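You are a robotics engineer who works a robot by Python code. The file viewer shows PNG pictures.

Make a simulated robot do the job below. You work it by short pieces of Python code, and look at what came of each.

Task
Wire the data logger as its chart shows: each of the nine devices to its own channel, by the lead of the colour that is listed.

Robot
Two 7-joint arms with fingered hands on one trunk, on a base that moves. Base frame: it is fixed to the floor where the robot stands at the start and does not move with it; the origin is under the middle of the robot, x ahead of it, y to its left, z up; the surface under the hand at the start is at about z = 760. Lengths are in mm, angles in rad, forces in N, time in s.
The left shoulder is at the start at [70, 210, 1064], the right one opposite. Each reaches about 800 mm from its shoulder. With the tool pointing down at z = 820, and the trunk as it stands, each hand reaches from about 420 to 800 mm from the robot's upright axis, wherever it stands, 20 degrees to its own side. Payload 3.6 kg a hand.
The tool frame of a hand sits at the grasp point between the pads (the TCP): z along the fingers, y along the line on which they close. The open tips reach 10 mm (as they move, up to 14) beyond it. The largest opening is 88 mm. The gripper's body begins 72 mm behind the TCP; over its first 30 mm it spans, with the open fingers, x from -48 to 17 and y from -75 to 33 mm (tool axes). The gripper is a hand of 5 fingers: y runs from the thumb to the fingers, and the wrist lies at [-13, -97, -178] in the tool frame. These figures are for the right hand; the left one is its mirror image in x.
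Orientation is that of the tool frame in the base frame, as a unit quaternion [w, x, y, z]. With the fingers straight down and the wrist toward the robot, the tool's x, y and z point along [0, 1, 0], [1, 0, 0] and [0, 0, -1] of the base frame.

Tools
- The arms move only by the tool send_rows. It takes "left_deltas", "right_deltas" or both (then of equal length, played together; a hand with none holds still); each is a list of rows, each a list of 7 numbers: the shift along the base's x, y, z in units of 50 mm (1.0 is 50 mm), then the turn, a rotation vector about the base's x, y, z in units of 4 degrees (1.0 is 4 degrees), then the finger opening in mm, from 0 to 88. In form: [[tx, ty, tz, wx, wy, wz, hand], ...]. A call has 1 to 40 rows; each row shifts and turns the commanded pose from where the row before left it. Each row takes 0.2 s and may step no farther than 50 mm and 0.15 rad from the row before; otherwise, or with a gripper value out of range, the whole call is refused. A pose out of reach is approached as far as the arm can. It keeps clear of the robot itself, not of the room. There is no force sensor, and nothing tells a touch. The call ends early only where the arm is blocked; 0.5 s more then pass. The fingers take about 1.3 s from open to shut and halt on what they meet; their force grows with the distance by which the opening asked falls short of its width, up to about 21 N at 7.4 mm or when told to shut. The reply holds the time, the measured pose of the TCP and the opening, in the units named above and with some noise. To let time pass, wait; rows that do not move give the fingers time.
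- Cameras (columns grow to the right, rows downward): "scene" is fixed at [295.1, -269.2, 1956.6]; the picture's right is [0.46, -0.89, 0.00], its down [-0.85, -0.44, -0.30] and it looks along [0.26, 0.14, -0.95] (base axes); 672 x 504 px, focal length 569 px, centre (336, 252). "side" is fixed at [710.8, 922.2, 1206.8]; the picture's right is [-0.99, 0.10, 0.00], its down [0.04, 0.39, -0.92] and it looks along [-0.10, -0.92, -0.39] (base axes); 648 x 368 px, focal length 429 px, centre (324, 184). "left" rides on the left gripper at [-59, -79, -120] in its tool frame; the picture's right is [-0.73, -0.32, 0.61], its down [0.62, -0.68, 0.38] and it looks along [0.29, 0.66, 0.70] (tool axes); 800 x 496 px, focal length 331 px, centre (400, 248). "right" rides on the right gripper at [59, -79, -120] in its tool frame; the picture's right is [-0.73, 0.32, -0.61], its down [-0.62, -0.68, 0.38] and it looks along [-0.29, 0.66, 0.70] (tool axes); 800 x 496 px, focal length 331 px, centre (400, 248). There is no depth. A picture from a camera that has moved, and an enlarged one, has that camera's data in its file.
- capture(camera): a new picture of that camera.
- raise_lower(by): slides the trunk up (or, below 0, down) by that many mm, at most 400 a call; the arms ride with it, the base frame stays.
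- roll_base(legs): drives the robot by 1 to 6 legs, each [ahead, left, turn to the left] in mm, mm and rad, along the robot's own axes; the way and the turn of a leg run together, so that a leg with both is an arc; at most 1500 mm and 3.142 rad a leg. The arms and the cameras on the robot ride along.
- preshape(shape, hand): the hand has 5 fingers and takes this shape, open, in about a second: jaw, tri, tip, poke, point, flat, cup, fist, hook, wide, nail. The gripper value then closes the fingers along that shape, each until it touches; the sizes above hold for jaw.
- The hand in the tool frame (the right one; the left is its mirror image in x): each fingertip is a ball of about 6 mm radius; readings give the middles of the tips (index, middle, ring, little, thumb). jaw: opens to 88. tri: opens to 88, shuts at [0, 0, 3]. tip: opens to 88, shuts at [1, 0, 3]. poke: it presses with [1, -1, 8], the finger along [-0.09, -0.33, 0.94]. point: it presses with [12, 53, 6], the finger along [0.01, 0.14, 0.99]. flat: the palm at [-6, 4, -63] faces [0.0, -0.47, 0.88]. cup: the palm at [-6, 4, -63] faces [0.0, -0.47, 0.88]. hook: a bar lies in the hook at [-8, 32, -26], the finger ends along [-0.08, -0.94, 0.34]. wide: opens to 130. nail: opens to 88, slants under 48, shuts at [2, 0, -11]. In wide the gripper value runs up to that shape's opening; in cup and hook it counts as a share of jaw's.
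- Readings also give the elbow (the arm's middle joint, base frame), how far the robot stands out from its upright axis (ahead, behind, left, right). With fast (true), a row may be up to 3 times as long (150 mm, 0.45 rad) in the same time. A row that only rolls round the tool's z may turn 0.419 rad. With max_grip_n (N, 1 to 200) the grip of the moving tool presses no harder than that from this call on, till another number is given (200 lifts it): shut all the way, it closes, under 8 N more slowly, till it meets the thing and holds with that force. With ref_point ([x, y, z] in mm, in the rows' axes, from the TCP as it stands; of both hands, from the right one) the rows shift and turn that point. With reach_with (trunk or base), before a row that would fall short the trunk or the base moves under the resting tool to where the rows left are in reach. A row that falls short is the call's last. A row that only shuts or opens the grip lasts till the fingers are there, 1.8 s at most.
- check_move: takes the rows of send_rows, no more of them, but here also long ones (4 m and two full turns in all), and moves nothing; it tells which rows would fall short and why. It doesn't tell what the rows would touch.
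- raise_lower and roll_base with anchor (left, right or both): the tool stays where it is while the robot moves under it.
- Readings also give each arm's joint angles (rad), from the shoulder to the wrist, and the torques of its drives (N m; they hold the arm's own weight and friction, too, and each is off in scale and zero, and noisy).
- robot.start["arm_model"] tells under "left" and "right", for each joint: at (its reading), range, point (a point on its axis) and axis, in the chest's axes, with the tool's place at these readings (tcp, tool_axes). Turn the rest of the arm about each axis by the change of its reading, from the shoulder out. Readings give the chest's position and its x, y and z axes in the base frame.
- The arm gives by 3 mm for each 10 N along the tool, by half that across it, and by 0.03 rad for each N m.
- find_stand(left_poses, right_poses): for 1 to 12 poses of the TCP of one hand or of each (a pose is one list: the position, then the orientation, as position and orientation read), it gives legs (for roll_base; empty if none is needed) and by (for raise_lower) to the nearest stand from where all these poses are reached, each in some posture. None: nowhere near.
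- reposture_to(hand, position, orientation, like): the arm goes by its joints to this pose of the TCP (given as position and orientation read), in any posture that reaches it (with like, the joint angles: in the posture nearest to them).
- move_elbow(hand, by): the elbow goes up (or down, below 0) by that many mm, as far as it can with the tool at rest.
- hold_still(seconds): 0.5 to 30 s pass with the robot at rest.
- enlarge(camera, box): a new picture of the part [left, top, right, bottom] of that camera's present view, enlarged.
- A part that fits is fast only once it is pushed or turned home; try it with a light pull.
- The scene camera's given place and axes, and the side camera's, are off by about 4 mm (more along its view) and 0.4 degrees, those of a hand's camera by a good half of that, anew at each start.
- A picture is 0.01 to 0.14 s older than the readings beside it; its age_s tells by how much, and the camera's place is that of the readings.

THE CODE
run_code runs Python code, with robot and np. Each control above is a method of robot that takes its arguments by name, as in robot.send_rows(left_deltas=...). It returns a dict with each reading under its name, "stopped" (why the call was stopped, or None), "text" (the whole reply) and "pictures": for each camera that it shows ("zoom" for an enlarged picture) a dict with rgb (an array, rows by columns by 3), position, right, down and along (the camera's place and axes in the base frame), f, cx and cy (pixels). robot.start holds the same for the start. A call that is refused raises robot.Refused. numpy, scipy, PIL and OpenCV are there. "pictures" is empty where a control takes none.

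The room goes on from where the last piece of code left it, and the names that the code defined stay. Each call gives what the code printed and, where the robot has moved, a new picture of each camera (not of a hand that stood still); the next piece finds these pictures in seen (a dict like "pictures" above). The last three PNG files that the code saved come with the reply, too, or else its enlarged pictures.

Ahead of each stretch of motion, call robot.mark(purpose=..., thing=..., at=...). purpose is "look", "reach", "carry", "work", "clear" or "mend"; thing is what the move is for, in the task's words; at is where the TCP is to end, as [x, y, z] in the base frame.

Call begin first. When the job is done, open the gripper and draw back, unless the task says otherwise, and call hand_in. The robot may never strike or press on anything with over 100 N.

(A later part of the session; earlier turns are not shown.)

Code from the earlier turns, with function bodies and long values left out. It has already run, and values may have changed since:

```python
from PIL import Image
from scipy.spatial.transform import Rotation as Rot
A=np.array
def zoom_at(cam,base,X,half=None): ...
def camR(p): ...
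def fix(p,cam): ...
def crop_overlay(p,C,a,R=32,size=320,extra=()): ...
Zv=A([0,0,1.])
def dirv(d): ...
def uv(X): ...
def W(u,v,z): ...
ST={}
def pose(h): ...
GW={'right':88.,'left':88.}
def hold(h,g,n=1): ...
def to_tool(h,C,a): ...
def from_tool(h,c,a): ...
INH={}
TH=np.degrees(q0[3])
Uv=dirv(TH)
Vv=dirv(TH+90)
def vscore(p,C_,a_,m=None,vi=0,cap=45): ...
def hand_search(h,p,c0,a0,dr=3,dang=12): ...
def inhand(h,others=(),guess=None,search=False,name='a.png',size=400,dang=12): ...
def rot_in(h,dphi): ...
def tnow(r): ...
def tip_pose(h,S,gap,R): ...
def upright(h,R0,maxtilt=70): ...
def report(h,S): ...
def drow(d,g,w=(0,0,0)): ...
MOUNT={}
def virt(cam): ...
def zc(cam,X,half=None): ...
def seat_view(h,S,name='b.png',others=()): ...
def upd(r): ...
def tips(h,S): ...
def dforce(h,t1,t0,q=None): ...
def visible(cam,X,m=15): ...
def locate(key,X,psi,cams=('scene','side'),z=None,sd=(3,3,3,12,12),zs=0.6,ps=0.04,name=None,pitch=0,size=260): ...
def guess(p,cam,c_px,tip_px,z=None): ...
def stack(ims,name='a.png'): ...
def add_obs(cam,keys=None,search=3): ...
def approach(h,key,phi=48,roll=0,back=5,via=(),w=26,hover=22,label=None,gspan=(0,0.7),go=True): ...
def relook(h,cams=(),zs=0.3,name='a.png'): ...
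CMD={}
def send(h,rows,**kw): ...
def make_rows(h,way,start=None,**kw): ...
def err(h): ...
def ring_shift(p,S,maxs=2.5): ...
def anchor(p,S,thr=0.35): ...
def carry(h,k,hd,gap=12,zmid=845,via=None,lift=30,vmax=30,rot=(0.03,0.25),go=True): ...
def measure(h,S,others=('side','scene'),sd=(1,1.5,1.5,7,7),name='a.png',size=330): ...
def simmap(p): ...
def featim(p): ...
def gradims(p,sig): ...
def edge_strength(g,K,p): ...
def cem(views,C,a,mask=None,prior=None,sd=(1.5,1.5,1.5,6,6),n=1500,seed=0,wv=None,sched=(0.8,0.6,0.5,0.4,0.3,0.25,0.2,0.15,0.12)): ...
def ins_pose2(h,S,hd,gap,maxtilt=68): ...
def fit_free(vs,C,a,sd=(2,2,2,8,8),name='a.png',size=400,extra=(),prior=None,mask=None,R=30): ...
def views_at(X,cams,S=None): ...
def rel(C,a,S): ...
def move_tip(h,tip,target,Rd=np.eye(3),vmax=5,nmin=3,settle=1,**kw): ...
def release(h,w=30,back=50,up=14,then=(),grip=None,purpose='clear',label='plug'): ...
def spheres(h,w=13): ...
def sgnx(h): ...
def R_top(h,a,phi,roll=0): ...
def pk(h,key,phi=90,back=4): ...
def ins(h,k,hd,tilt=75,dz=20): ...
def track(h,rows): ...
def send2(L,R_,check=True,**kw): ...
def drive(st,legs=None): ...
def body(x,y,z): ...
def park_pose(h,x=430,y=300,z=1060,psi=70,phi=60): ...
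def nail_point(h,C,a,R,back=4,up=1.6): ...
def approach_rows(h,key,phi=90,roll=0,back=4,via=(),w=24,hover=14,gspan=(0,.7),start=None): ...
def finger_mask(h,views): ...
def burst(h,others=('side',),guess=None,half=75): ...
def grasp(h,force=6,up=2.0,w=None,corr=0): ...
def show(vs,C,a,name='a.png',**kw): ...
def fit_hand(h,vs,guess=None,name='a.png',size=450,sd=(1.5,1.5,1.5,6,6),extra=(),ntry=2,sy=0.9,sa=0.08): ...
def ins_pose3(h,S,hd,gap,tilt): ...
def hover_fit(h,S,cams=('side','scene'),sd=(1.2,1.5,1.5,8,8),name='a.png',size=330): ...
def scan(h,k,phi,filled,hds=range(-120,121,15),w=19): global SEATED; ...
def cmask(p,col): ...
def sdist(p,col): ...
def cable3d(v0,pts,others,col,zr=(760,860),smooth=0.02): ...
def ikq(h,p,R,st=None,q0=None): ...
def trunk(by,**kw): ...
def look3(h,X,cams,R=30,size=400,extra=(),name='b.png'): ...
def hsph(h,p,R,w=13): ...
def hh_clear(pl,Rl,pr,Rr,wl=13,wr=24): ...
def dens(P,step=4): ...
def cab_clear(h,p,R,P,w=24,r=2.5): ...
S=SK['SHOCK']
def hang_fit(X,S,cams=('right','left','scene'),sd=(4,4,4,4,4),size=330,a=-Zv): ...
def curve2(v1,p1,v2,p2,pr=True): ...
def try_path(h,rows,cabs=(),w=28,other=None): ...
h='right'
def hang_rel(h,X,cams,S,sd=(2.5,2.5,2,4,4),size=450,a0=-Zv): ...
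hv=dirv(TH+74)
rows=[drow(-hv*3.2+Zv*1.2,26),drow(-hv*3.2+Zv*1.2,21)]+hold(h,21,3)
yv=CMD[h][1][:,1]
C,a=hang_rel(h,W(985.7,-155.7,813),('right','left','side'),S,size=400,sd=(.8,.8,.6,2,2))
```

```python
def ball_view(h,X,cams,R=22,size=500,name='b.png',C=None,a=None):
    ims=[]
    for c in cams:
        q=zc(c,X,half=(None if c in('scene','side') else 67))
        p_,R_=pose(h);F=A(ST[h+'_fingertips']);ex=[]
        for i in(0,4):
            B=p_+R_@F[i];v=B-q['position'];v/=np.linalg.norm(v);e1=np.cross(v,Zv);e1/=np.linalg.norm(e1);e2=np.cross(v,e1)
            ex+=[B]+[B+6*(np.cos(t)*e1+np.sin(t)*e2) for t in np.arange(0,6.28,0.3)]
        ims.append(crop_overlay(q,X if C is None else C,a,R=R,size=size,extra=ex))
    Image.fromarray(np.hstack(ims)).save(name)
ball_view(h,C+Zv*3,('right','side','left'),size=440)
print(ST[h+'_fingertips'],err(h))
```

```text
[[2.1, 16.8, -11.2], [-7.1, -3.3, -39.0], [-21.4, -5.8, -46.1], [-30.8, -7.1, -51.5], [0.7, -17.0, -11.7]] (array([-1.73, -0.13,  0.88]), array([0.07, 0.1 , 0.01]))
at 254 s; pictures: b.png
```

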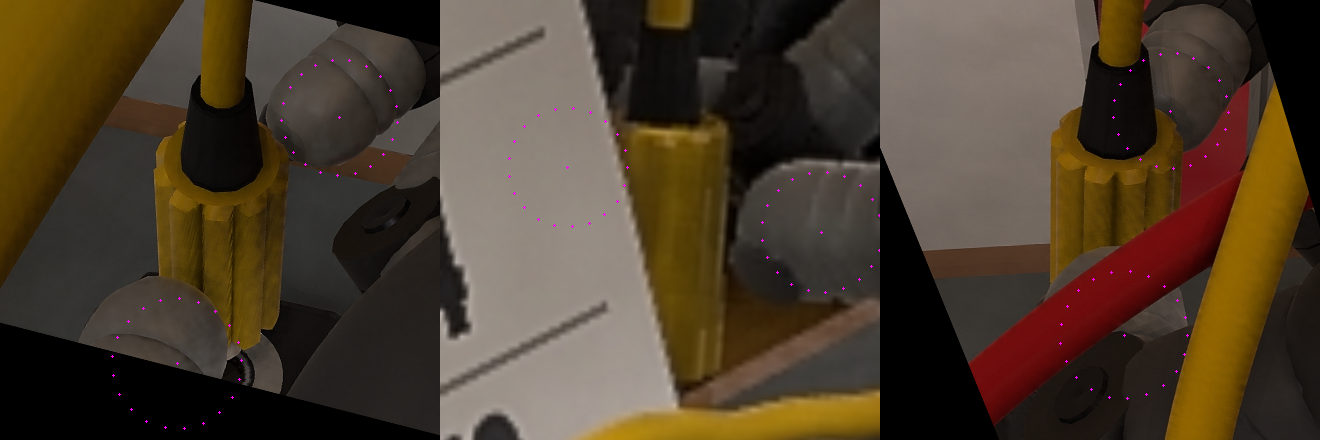

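```python
send(h,[drow(hv*1.0+yv*0.3,21)]*2+hold(h,21,3))
def lateral(h,X,y=-0.5,a0=-Zv,name='a.png'):
    q=zc(h,X,half=70);m=finger_mask(h,[q]);p,R=pose(h);F=A(ST[h+'_fingertips']);M=(F[0]+F[4])/2;Mw=p+R@(M+[0,y,0]);yy=R[:,1]
    C,a,s_=fit_free([q],X,a0,sd=(1,1,1,2,2),size=400,mask=m,prior=lambda Cs,As:((As-a0)**2).sum(1)/0.05**2+((Cs-Mw)@yy/0.4)**2,name=name)
    c_,a_=to_tool(h,C,a);n=A([-a_[2]*np.sign(a_[0]),0,abs(a_[0])]);print(round(s_,2),'c',c_.round(2),'M',M,'along',((c_-M)@a_).round(2),'out',((c_-M)@n).round(2));return C,a
C,a=hang_rel(h,W(985.7,-155.7,813),('right','side'),S,size=400,sd=(.8,.8,.6,2,2))
C,a=lateral(h,C)
ball_view(h,C+Zv*3,('right','side','left'),size=400)
```

```text
tip-socket [1.85 0.78 4.73] tilt [1.8 1.9]
0.83 c [-0.2  -1.43 -9.19] M [  1.4   -0.1  -11.45] along 2.7 out 0.5
0.48 c [-0.86 -0.31 -8.56] M [  1.4   -0.1  -11.45] along 3.61 out 0.61
at 255 s; pictures: scene, side, a.png, b.png
```

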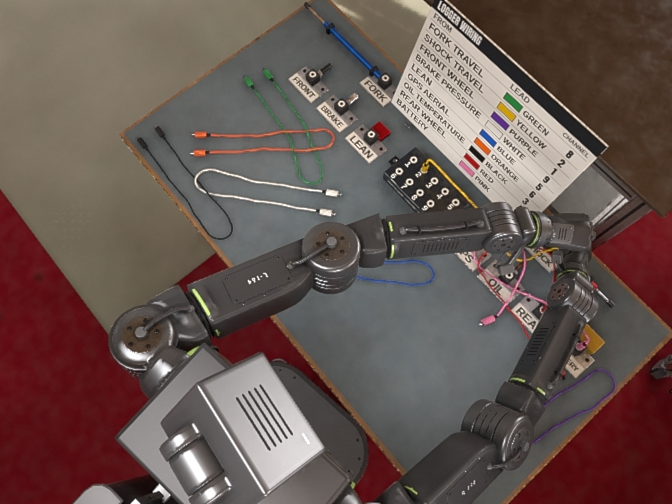

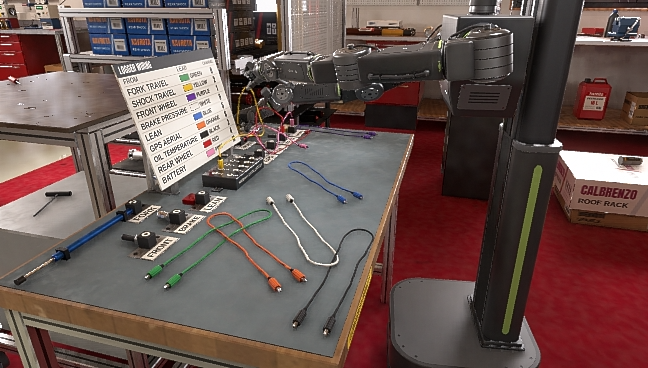

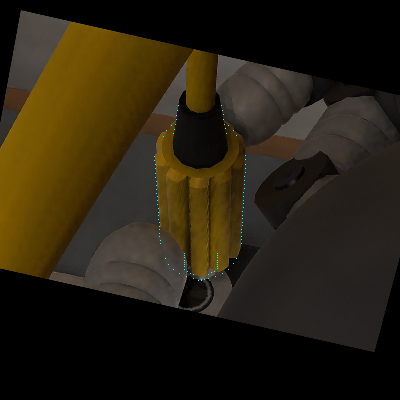

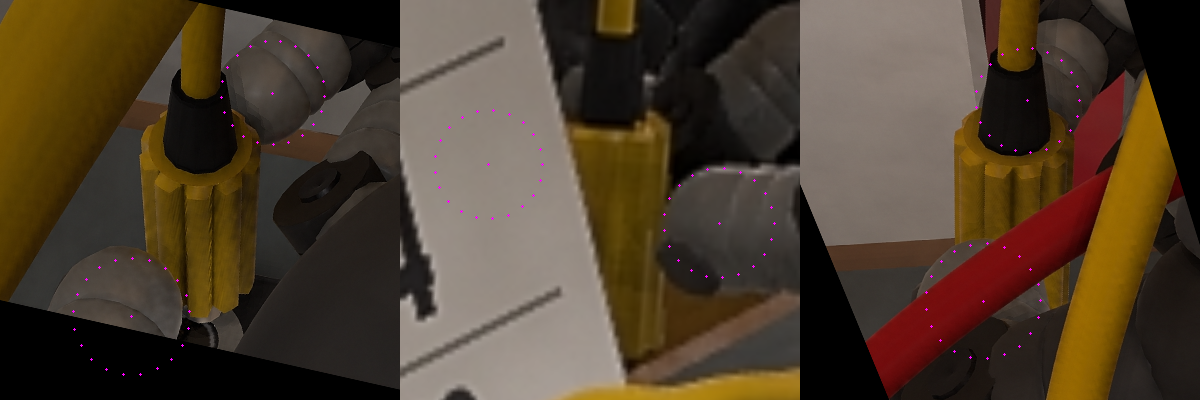

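```python
for i in range(3):
    r=robot.capture(camera='right');p=r['pictures']['right']
    print({k:v for k,v in r.items() if k in('time','right_position','right_gripper_width')},np.round(p['position'],2))
print([k for k in r])
```

```text
{} [ 771.  -497.4  931.3]
{} [ 771.  -497.4  931.3]
{} [ 771.  -497.4  931.3]
['stopped', 'text', 'taken', 'pictures']
at 255 s; pictures: none, as the robot has not moved
```

```python
def sync_from(cam,p,pr=False):
    t,Rc,_=MOUNT[cam];M=camR(p);R=Rot.from_matrix(M@Rc.T).as_matrix();pos=A(p['position'])-R@t
    if pr: print('sync',cam,np.round(pos-pose(cam)[0],2),np.round(np.degrees(Rot.from_matrix(R@pose(cam)[1].T).as_rotvec()),2))
    ST[cam+'_position']=pos.tolist();q=Rot.from_matrix(R).as_quat();ST[cam+'_orientation']=[q[3],q[0],q[1],q[2]]
def zc(cam,X,half=None):
    p=zoom_at(cam,virt(cam),X,half)
    if cam in('left','right'): sync_from(cam,p)
    return fix(p,cam)
def sync(cam): sync_from(cam,robot.capture(camera=cam)['pictures'][cam],True)
sync('right');sync('left');print(MOUNT['right'][0],err('right'),err('left'))
C,a=hang_rel(h,W(985.7,-155.7,813),('right','side'),S,size=400,sd=(.8,.8,.6,2,2))
C,a=lateral(h,C)
ball_view(h,C+Zv*3,('right','side','left'),size=400)
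```

```text
sync right [ 1.11  0.34 -0.08] [ 0.03 -0.07  0.37]
sync left [-0.16  0.8   0.15] [-0.07  0.18 -0.06]
[  58.39467343  -79.74409531 -119.68003751] (array([1.69, 0.1 , 1.  ]), array([0.15, 0.05, 0.29])) (array([-1.18, -0.48, -0.48]), array([-0.01, -0.2 ,  0.25]))
tip-socket [ 2.05 -0.17  3.69] tilt [1.7 0.5]
0.81 c [-1.74 -1.82 -9.49] M [  1.4   -0.1  -11.45] along 3.58 out -0.7
0.49 c [-1.9  -0.37 -8.36] M [  1.4   -0.1  -11.45] along 4.52 out 0.08
at 255 s; pictures: a.png, b.png
```

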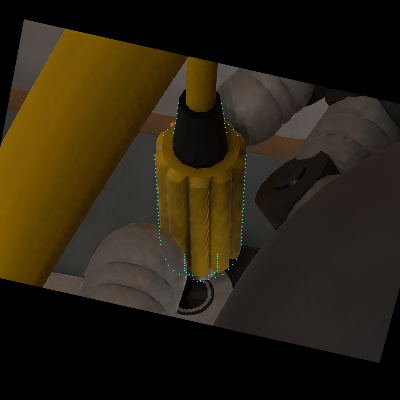

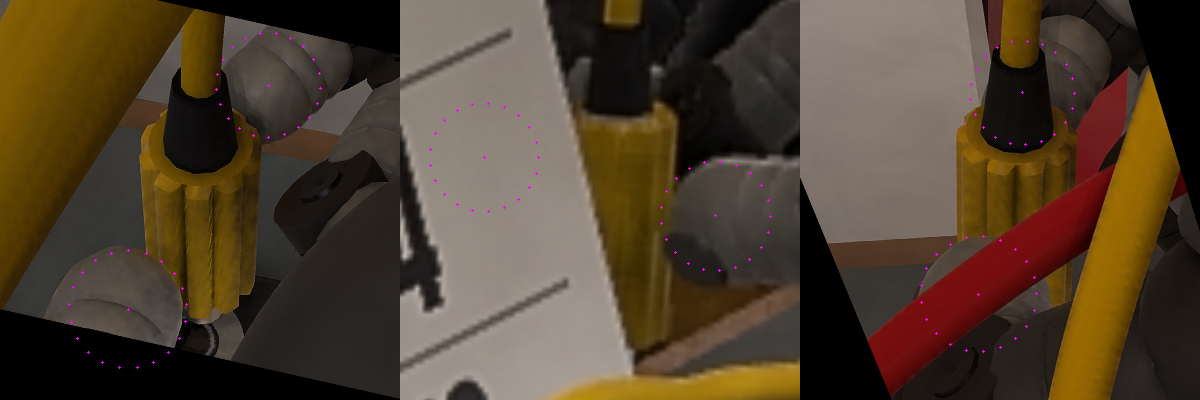

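```python
send(h,[drow(-hv*0.75,21)]*2+hold(h,21,3))
C,a=hang_rel(h,W(985.7,-155.7,813),('right','side'),S,size=400,sd=(.8,.8,.6,2,2))
C,a=lateral(h,C)
```

```text
tip-socket [1.79 0.11 2.75] tilt [1.5 0.8]
0.95 c [-1.97  0.15 -5.81] M [  1.4   -0.1  -11.45] along 6.32 out 1.81
0.49 c [-1.6  -0.4  -6.67] M [  1.4   -0.1  -11.45] along 5.42 out 1.57
at 257 s; pictures: scene, side, a.png
```

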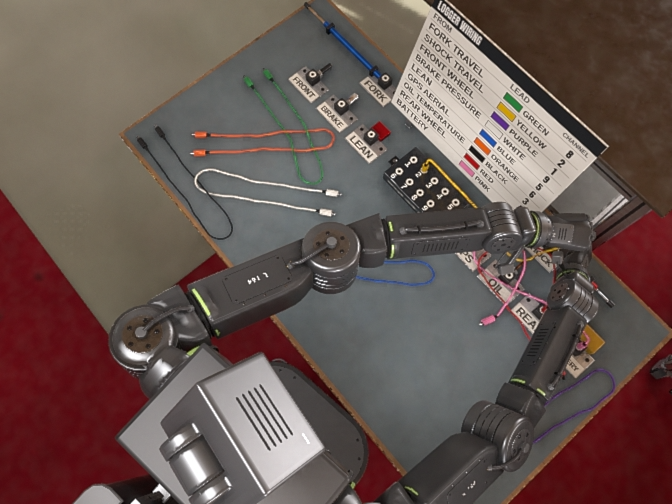

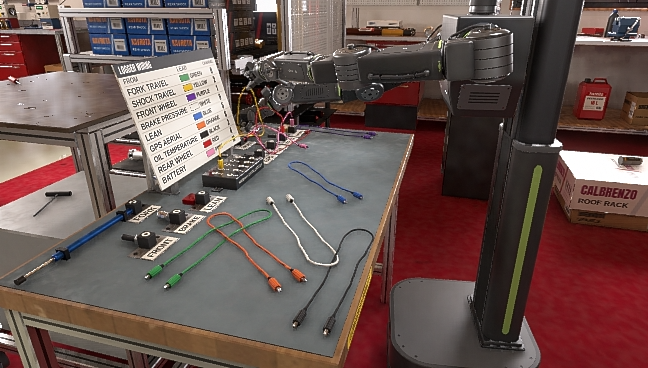

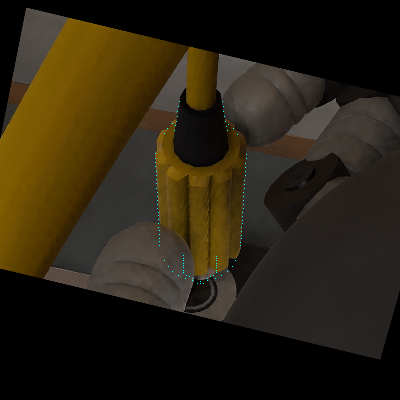

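```python
INH[h]=to_tool(h,C,a)
send(h,hold(h,0,1),max_grip_n=6);GW[h]=0
def hover_fit(h,S,cams=('side','scene'),sd=(1.2,1.5,1.5,8,8),name='a.png',size=330):
    vs=[zc(h,from_tool(h,*INH[h])[0],half=80)]+views_at(S+Zv*18,cams,S)
    fit_hand(h,vs,size=size,extra=[S],sd=sd,ntry=3,name=name);return report(h,S)
d=hover_fit(h,S,cams=('side',),size=450)
```

```text
ring side [ 0.9  0.6 -0.4] 0.27;
t 258.0 c [-1.7  -4.33 -8.39] phi -53.5 ay -8.1 along 5.54 out 0.02 tips [  2.9   8.8 -10.9] [  2.2 -13.2 -12.2] w 8.8 score 0.82 [43, 29]
tip-socket u,v,z [-7.21 -1.77  5.04] tilt u,v [-9.5 -2.9]
at 258 s; pictures: scene, right, side, a.png
```

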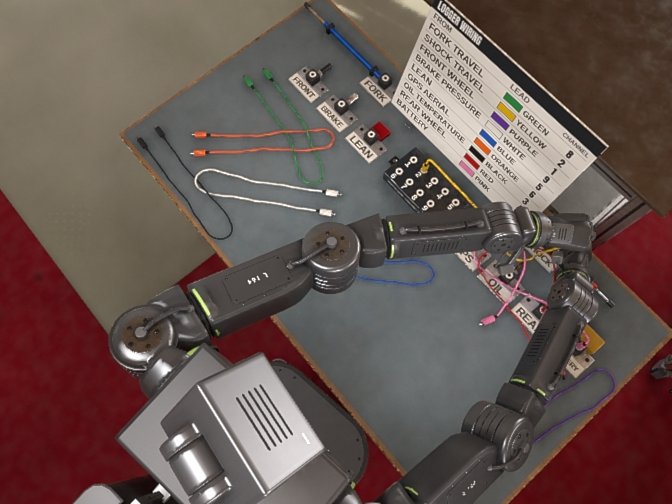

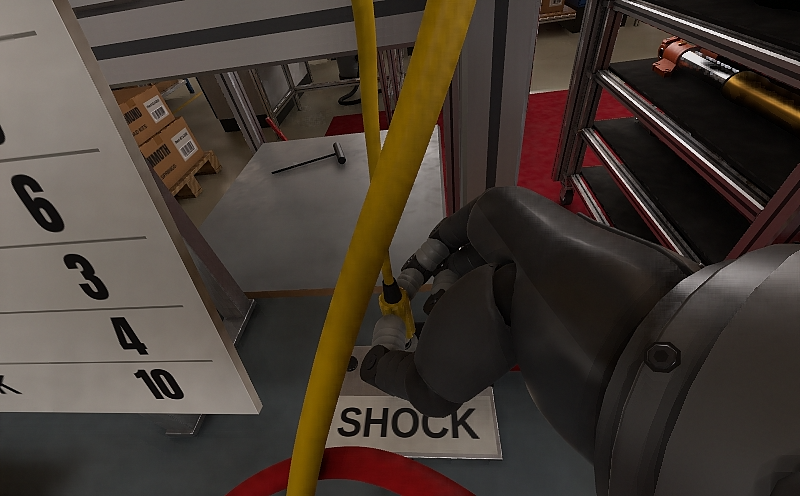

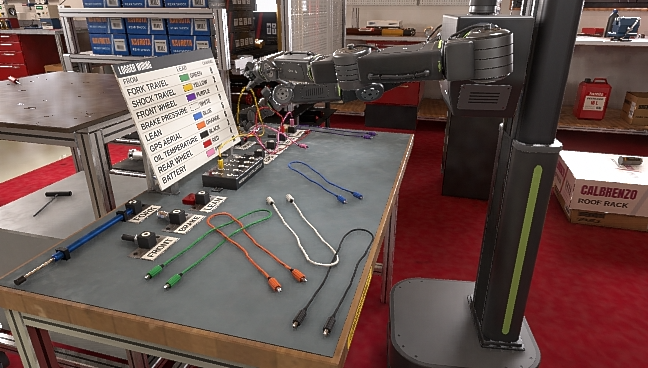

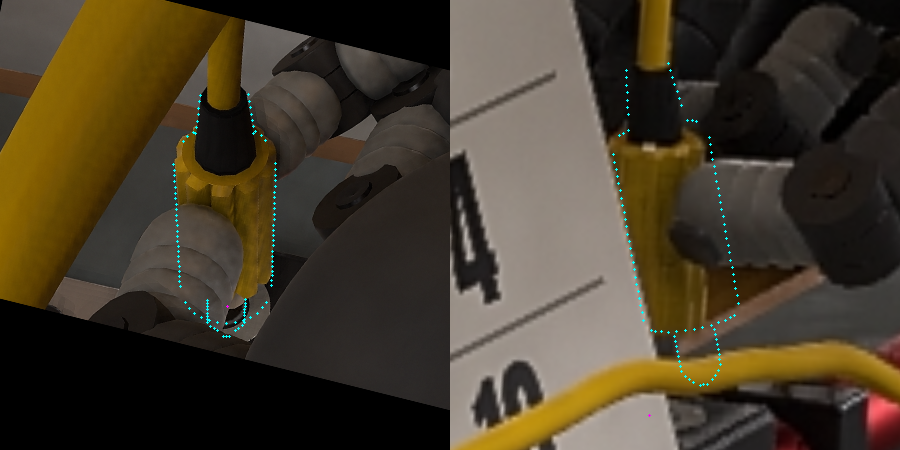

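```python
def chart_block(o,P):
    n=W(1,0,0)-W(0,0,0)-0.267*Zv;p0=W(947.8,0,794.5);den=(P-o)@n;t=((p0-o)@n)/den;X=o+t[:,None]*(P-o)
    return (t>0)&(t<1)&(X@Vv>-97)&(X@Vv<327)&(X[:,2]>792)&(X[:,2]<1095)
_fm=finger_mask
def finger_mask(h,views):
    m0=_fm(h,views)
    return lambda vi,P,K: m0(vi,P,K)&~chart_block(views[vi]['position'],P)
def held_fit(h,S,cams,a0=None,sa0=2.0,size=450,sd=(1,1,1,3,3),anch=True,X=None,name='a.png'):
    C0,a_=from_tool(h,*INH[h]);C0=C0 if X is None else X
    vs=[zc(h,C0,half=75)]+views_at(C0-Zv*6,cams,S if anch else None)
    C0,a_=from_tool(h,*INH[h]);C0=C0 if X is None else X;a0_=a_ if a0 is None else a0
    F=A(ST[h+'_fingertips']);M=(F[0]+F[4])/2;p,R=pose(h);Mw=p+R@M;y=R[:,1];m=finger_mask(h,vs)
    def pr(Cs,As):
        d=Mw-Cs;d=d-(d*As).sum(1)[:,None]*As;return (d@y/0.7)**2+(As@y/0.05)**2+(0 if a0 is None else ((As-a0)**2).sum(1)/np.radians(sa0)**2)
    C,a,s_=fit_free(vs,C0,a0_,sd=sd,size=size,extra=[S] if S is not None else [],mask=m,prior=pr,name=name)
    c,at=to_tool(h,C,a);INH[h]=(c,at);n=A([-at[2]*np.sign(at[0]),0,abs(at[0])])
    print('c',np.round(c,2),'phi',round(np.degrees(np.arctan2(at[0]*sgnx(h),at[2])),1),'ay',round(np.degrees(at[1]),1),'along',round((c-M)@at,2),'out',round((c-M)@n,2),'score',round(s_,2))
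    if S is not None: rel(C,a,S)
    return C,a
C,a=held_fit(h,S,('side','left'),a0=-Zv,X=W(984,-156,812))
```

```text
ring side [-0.3 -0.2  0.1] 0.36;  ring left [0.4 0.6 0.4] 0.21;
c [-0.88 -2.53 -7.7 ] phi -47.0 ay 1.8 along 5.12 out 0.47 score 0.7
tip-socket [-0.85  0.14  4.85] tilt [1.8 0.7]
at 258 s; pictures: a.png
```

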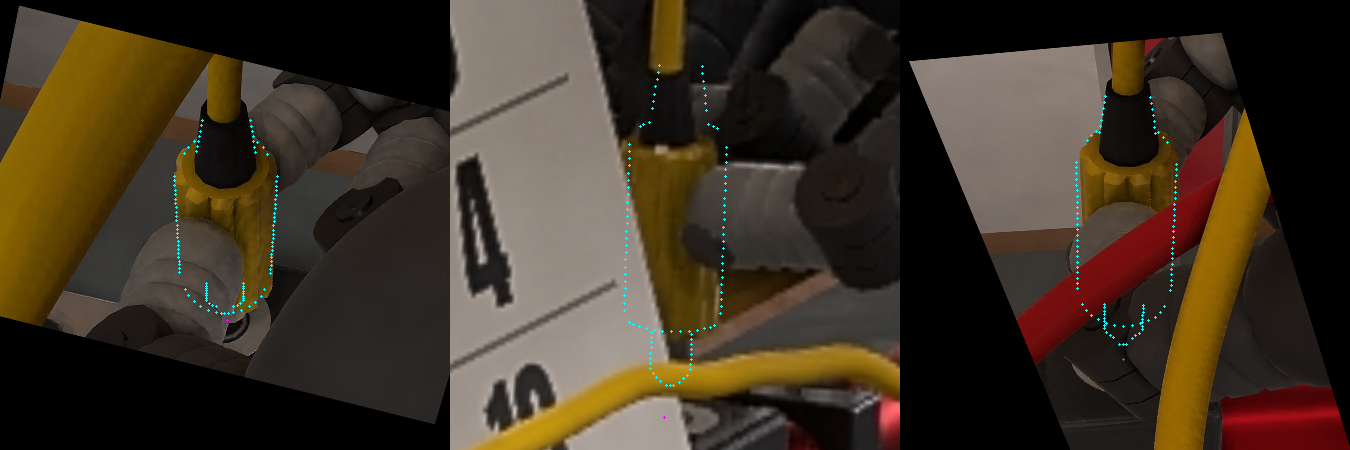

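```python
robot.mark(purpose='carry',thing='yellow plug into SHOCK',at=(pose(h)[0]-Zv*13).tolist())
dd=Uv*2.2-Vv*0.9
rows=[drow(dd*0.5-Zv*0.8,0),drow(dd*0.5-Zv*1.4,0)]+hold(h,0,2)
L=[drow(-Zv*2,0)]*3
send2(L,rows,check=False,max_grip_n=14)
C,a=held_fit(h,S,('side','left'),a0=-Zv,sa0=1.5);print(ST[h+'_fingertips'][0],ST[h+'_fingertips'][4])
```

```text
ring side [-0.3  0.5 -1.9] 0.23;  ring left [0.5 0.8 0.4] 0.33;
c [-0.82 -0.81 -4.87] phi -50.6 ay 0.8 along 7.19 out 2.56 score 0.56
tip-socket [ 2.56 -2.08  0.31] tilt [-0.2 -2.6]
[5.0, 8.3, -10.5] [1.2, -11.4, -12.3]
at 259 s; pictures: scene, left, side, a.png
```

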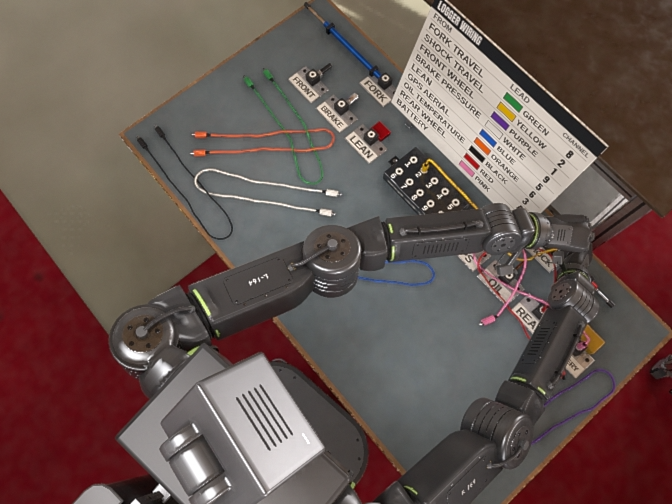

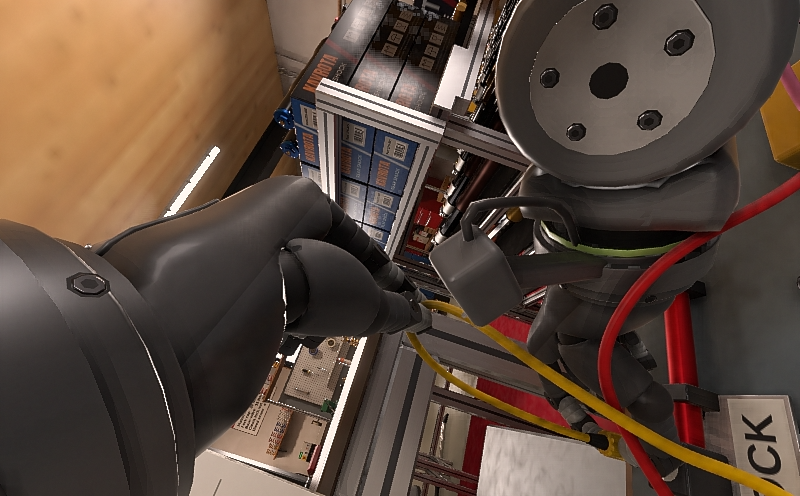

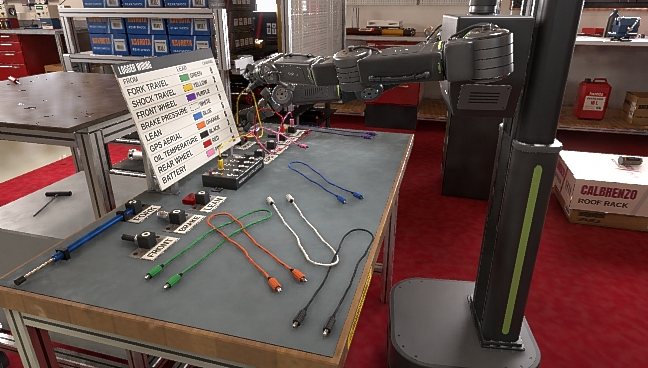

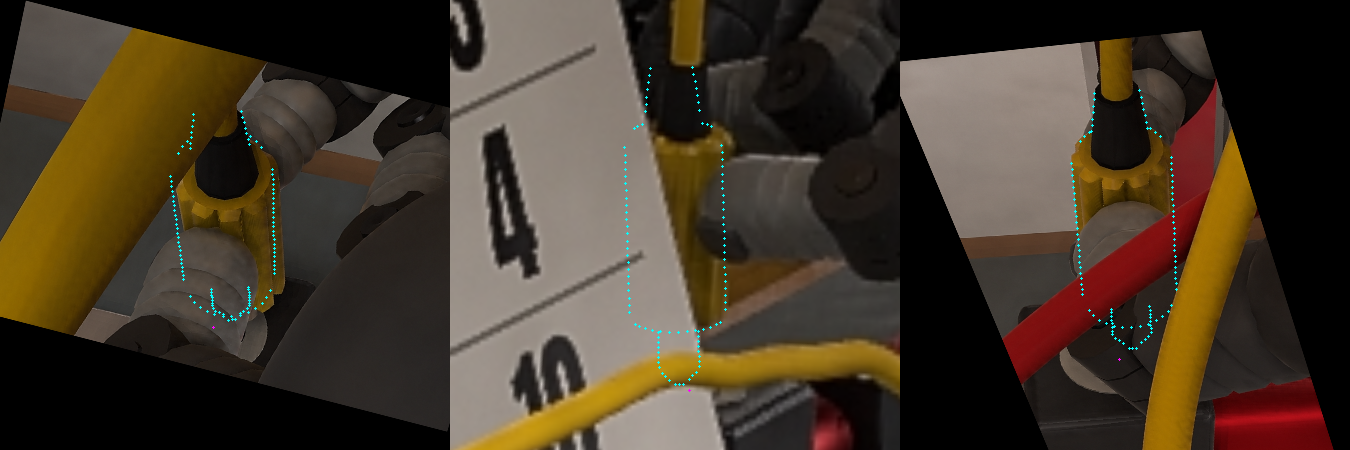

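```python
def raw_views(X,cams,R=25,size=440,extra=(),name='b.png'):
    vs=[zc(c,X,half=(None if c in('scene','side') else max(67,331*R*1.7/np.linalg.norm(X-virt(c)['position'])))) for c in cams]
    ims=[np.clip((crop_overlay(q,X,None,R=R,size=size,extra=extra)/255.)**0.7*255,0,255).astype(np.uint8) for q in vs]
    Image.fromarray(np.hstack(ims)).save(name);return vs
ring=[S+7.7*dirv(t) for t in range(0,360,20)]+[S]
Xv=S+Zv*17;vs=raw_views(Xv,('right','left','side'),extra=ring)
```

```text
at 259 s; pictures: b.png
```

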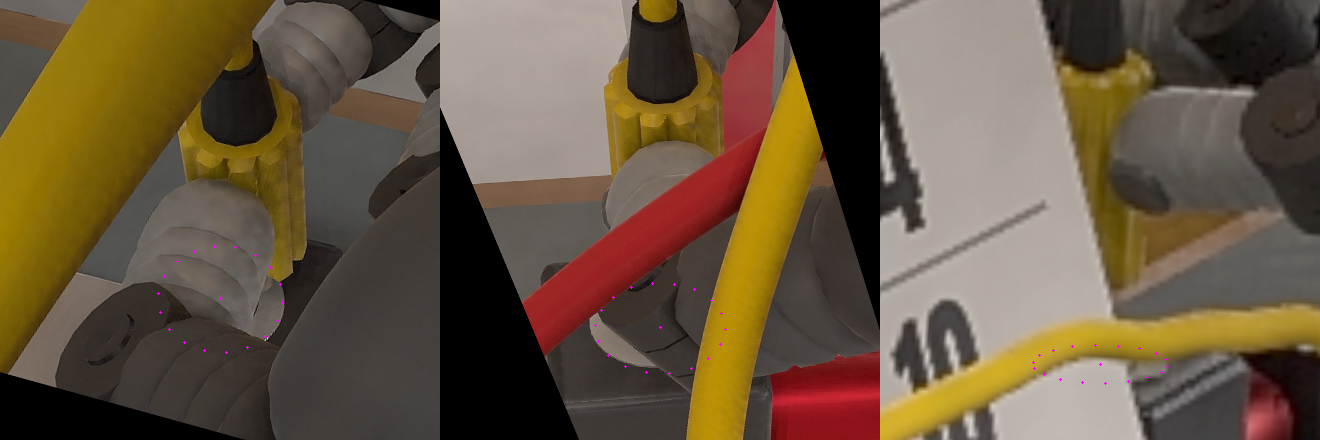

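```python
dd=-Uv*3.0+Vv*3.1
print(err(h))
send(h,[drow(Zv*2.0,0),drow(dd*.5,0),drow(dd*.5,0)]+hold(h,0,3));
vs=raw_views(Xv,('right','left','side'),extra=ring);print(err(h),ST[h+'_fingertips'][0],ST[h+'_fingertips'][4])
```

```text
(array([-1.47, -0.8 ,  2.22]), array([0.23, 0.22, 0.22]))
(array([-0.09,  0.1 ,  2.53]), array([0.2 , 0.15, 0.26])) [3.3, 8.5, -10.1] [3.8, -11.7, -10.9]
at 261 s; pictures: scene, right, side, b.png
```

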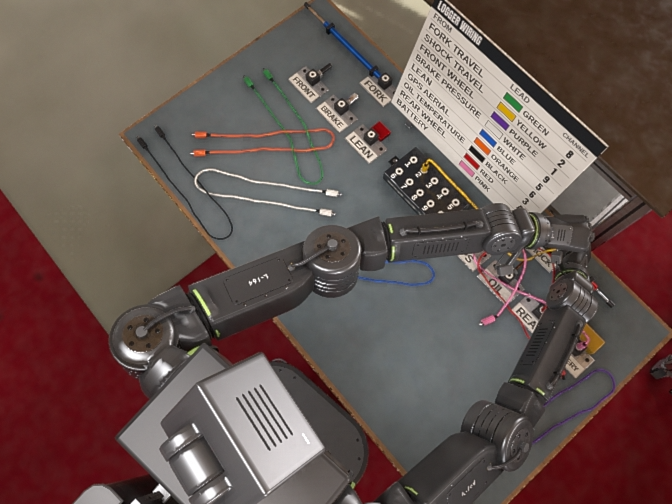

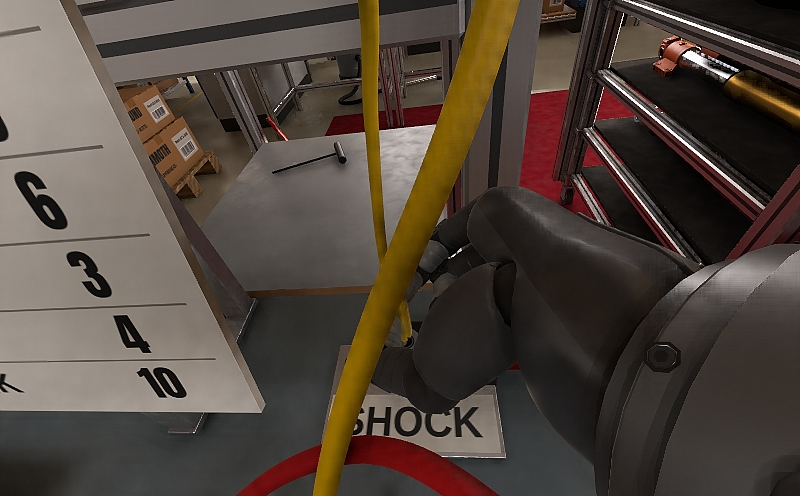

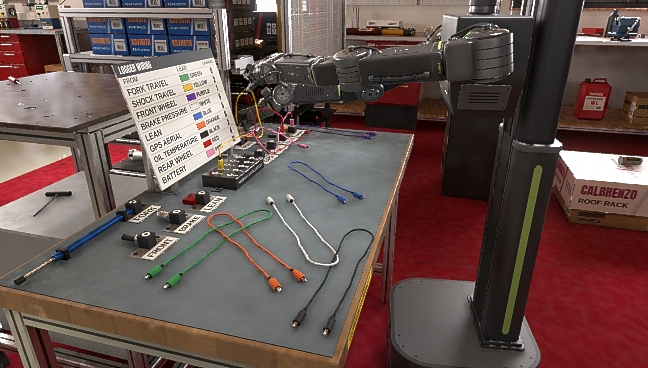

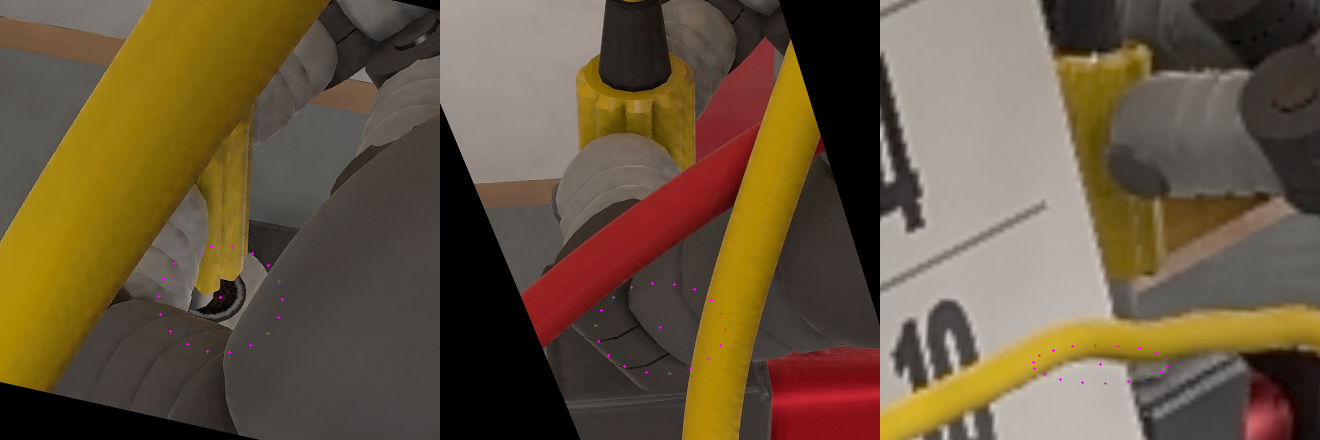

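```python
dd=Uv*1.7-Vv*1.2
send(h,[drow(dd*.5,0),drow(dd*.5,0)]+hold(h,0,3));
vs=raw_views(Xv,('right','left','side'),extra=ring);print(err(h),ST[h+'_fingertips'][0],ST[h+'_fingertips'][4])
```

```text
(array([-0.28,  0.8 ,  3.06]), array([0.2 , 0.13, 0.23])) [3.3, 8.5, -10.1] [2.9, -12.3, -10.6]
at 262 s; pictures: scene, side, b.png
```

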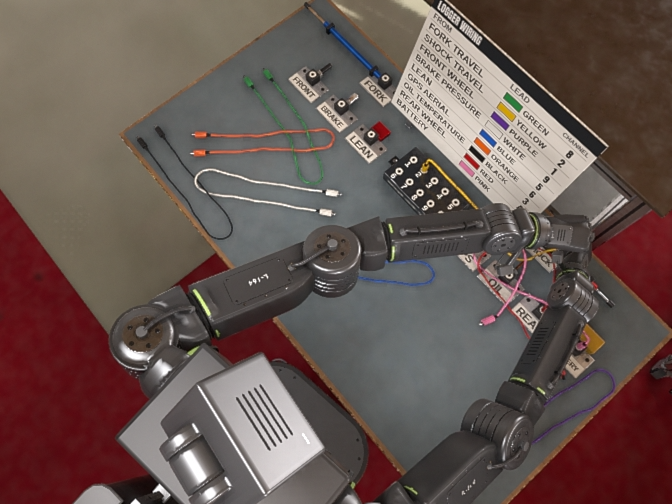

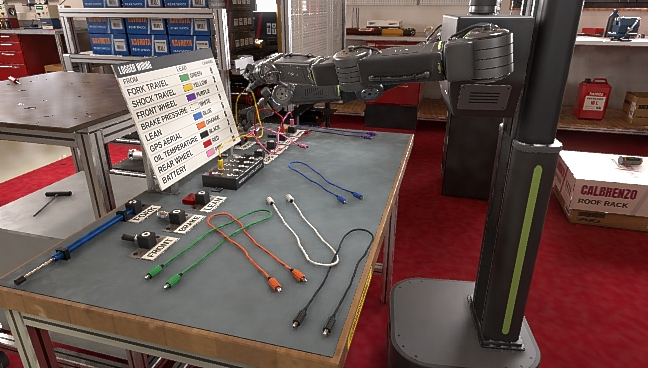

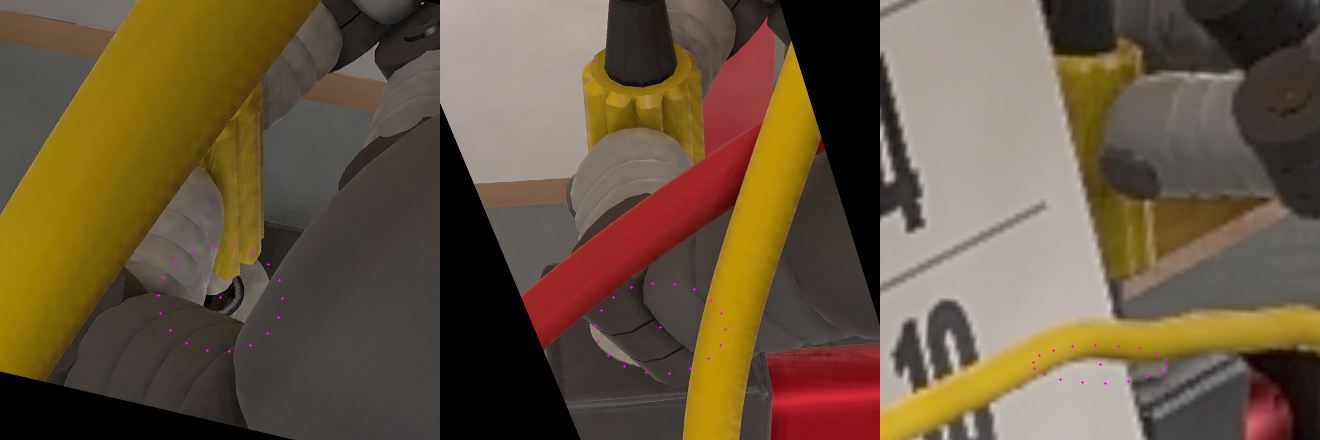

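```python
t0=ST[h+'_joint torques']
send2([drow(-Zv*1.5,0)]*3,[drow(-Zv*1.7,0)]*3+hold(h,0,2),check=False)
print('dF',dforce(h,ST[h+'_joint torques'],t0))
vs=raw_views(Xv,('right','left','side'),extra=ring);print(err(h),ST[h+'_fingertips'][0],ST[h+'_fingertips'][4])
```

```text
dF [3.4 0.6 1.7]
(array([ 0.02, -0.88,  2.69]), array([0.2 , 0.17, 0.17])) [3.3, 8.5, -10.1] [2.9, -12.3, -10.6]
at 264 s; pictures: scene, right, left, side, b.png
```

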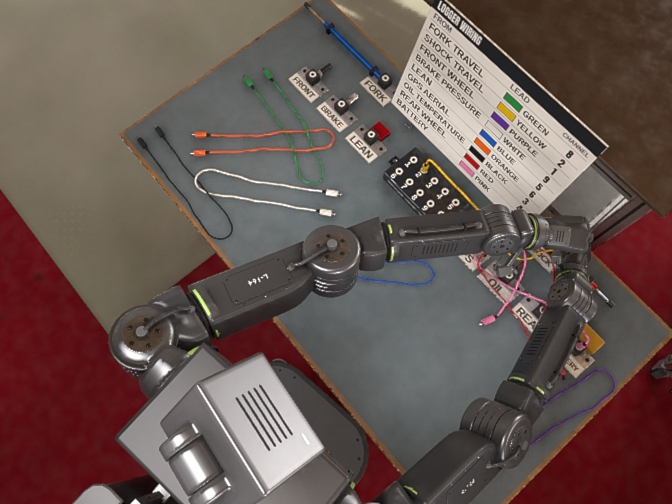

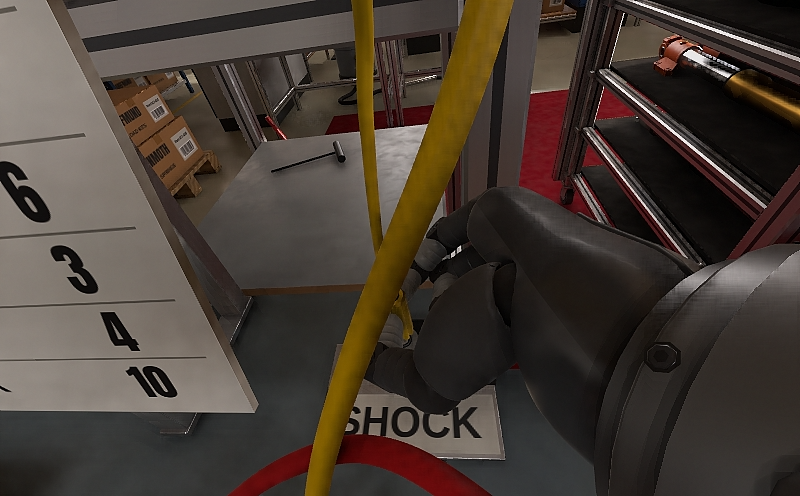

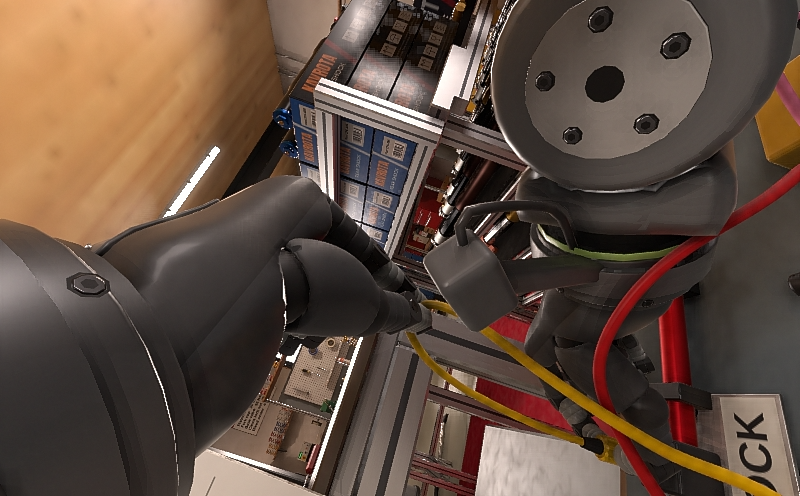

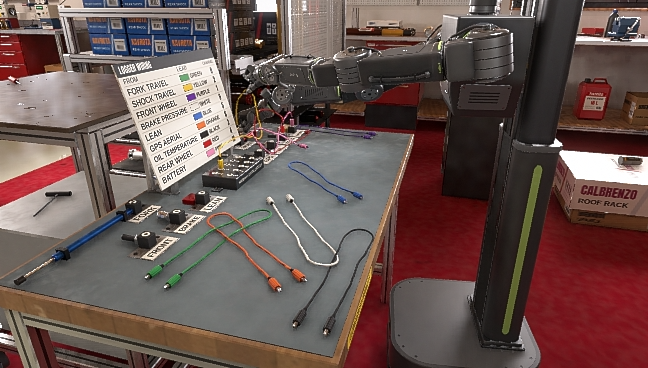

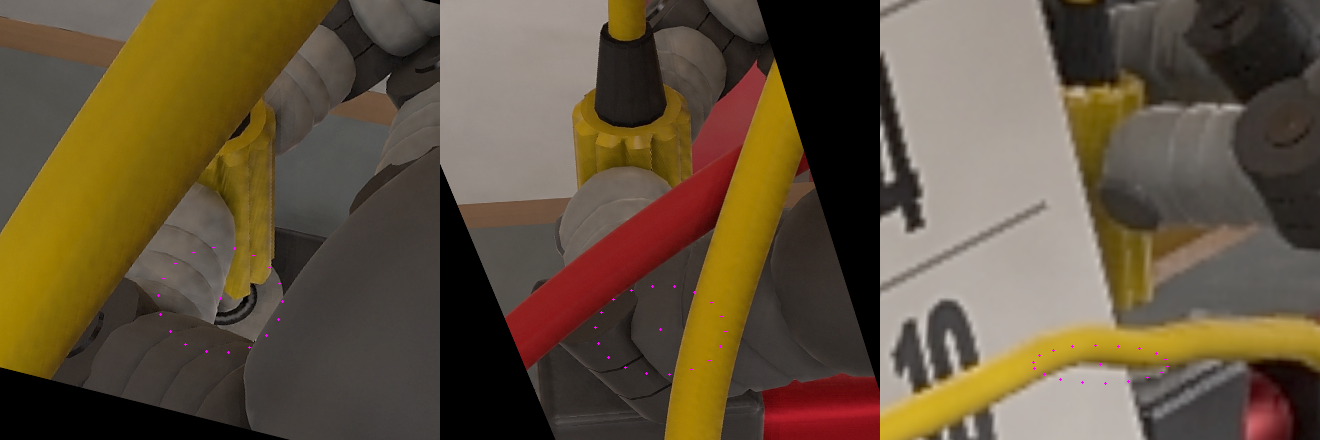

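```python
robot.mark(purpose='work',thing='yellow plug into SHOCK',at=(pose(h)[0]-Zv*8).tolist())
t0=ST[h+'_joint torques']
rows=[drow(-Zv*1.5-Vv*1.0,0),drow(-Zv*3-Vv*0.7-Uv*.3,0),drow(-Zv*3-Uv*.5,0),drow(-Zv*2.5-Uv*.5,0),drow([0,0,0],0),drow([0,0,0],0)]
send2([drow(-Zv*1.5,0)]*4,rows,check=False,max_grip_n=18)
print('dF',dforce(h,ST[h+'_joint torques'],t0))
vs=raw_views(Xv,('right','left','side'),extra=ring+[S+Zv*26]);print(err(h),ST[h+'_fingertips'][0],ST[h+'_fingertips'][4])
```

```text
dF [5.6 0.4 5.6]
(array([ 0.69, -0.83,  6.99]), array([ 0.26, -0.08,  0.13])) [3.3, 8.5, -10.1] [6.0, -12.6, -11.9]
at 265 s; pictures: scene, right, left, side, b.png
```

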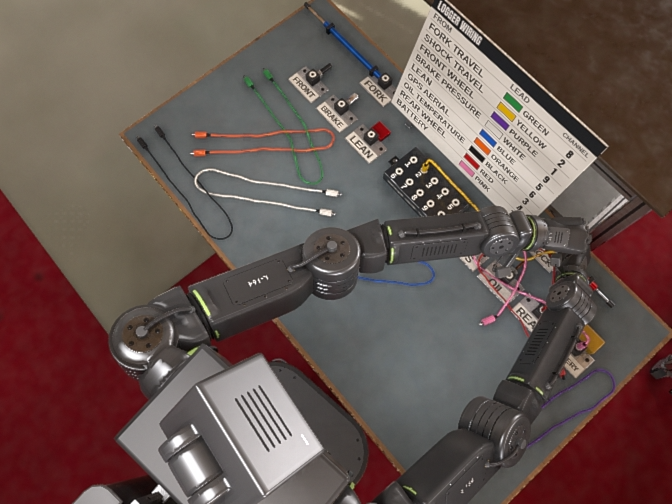

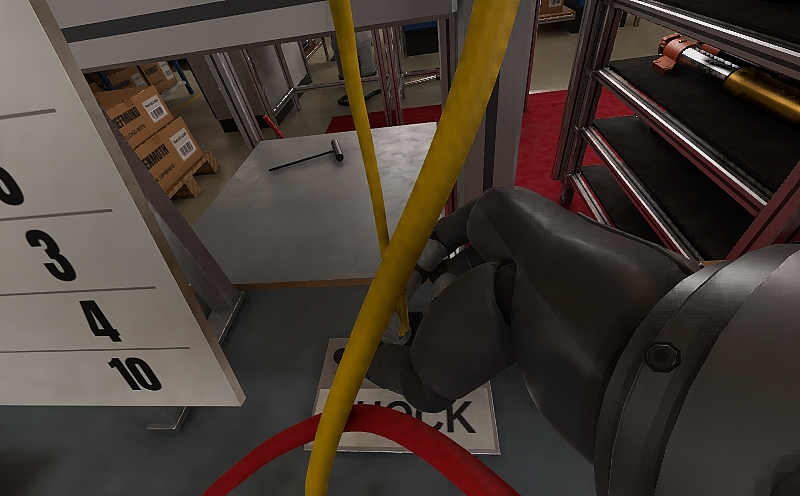

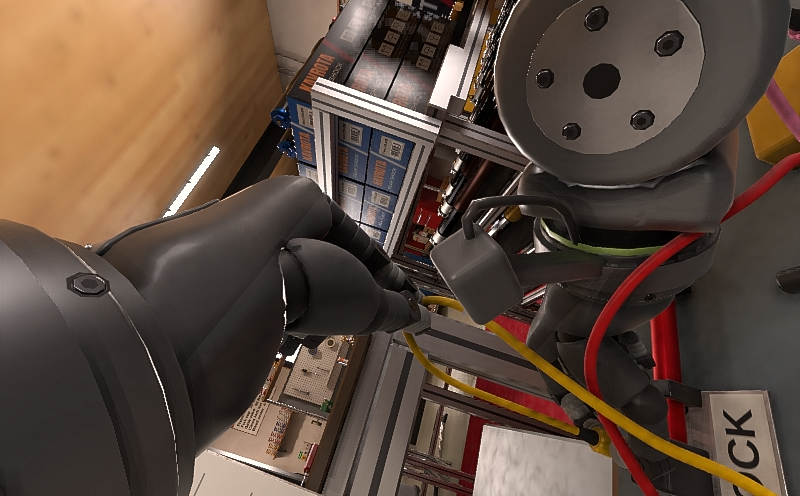

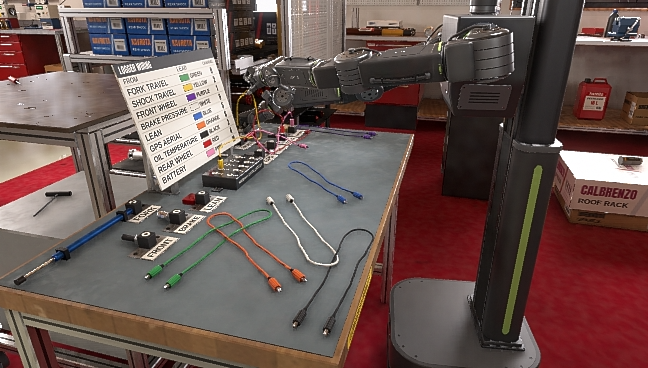

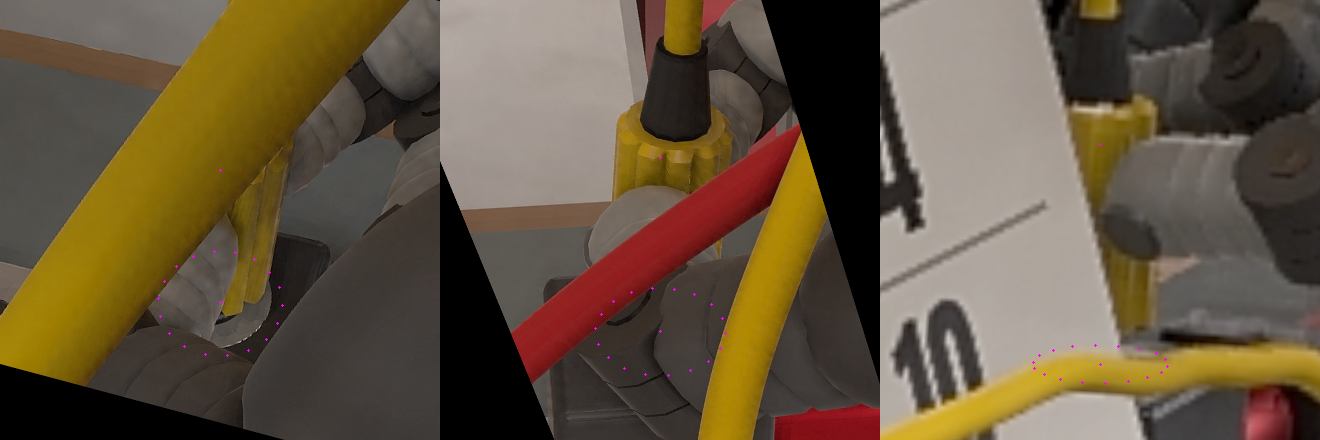

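```python
rows=[drow(Vv*1.0-Uv*0.6-Zv*0.3,0),drow(Vv*1.0-Uv*.5-Zv*0.7,0),drow(-Zv*1.0,0),drow([0,0,0],0),drow([0,0,0],0)]
send(h,rows,max_grip_n=20)
print('dF',dforce(h,ST[h+'_joint torques'],t0))
vs=raw_views(Xv,('right','left','side'),extra=ring+[S+Zv*26]);print(err(h),ST[h+'_fingertips'][0],ST[h+'_fingertips'][4])
```

```text
dF [10.9  0.8  6.2]
(array([ 0.31, -2.59,  8.39]), array([ 0.07, -0.24,  0.08])) [3.2, 8.9, -9.9] [4.6, -11.3, -12.0]
at 266 s; pictures: scene, side, b.png
```

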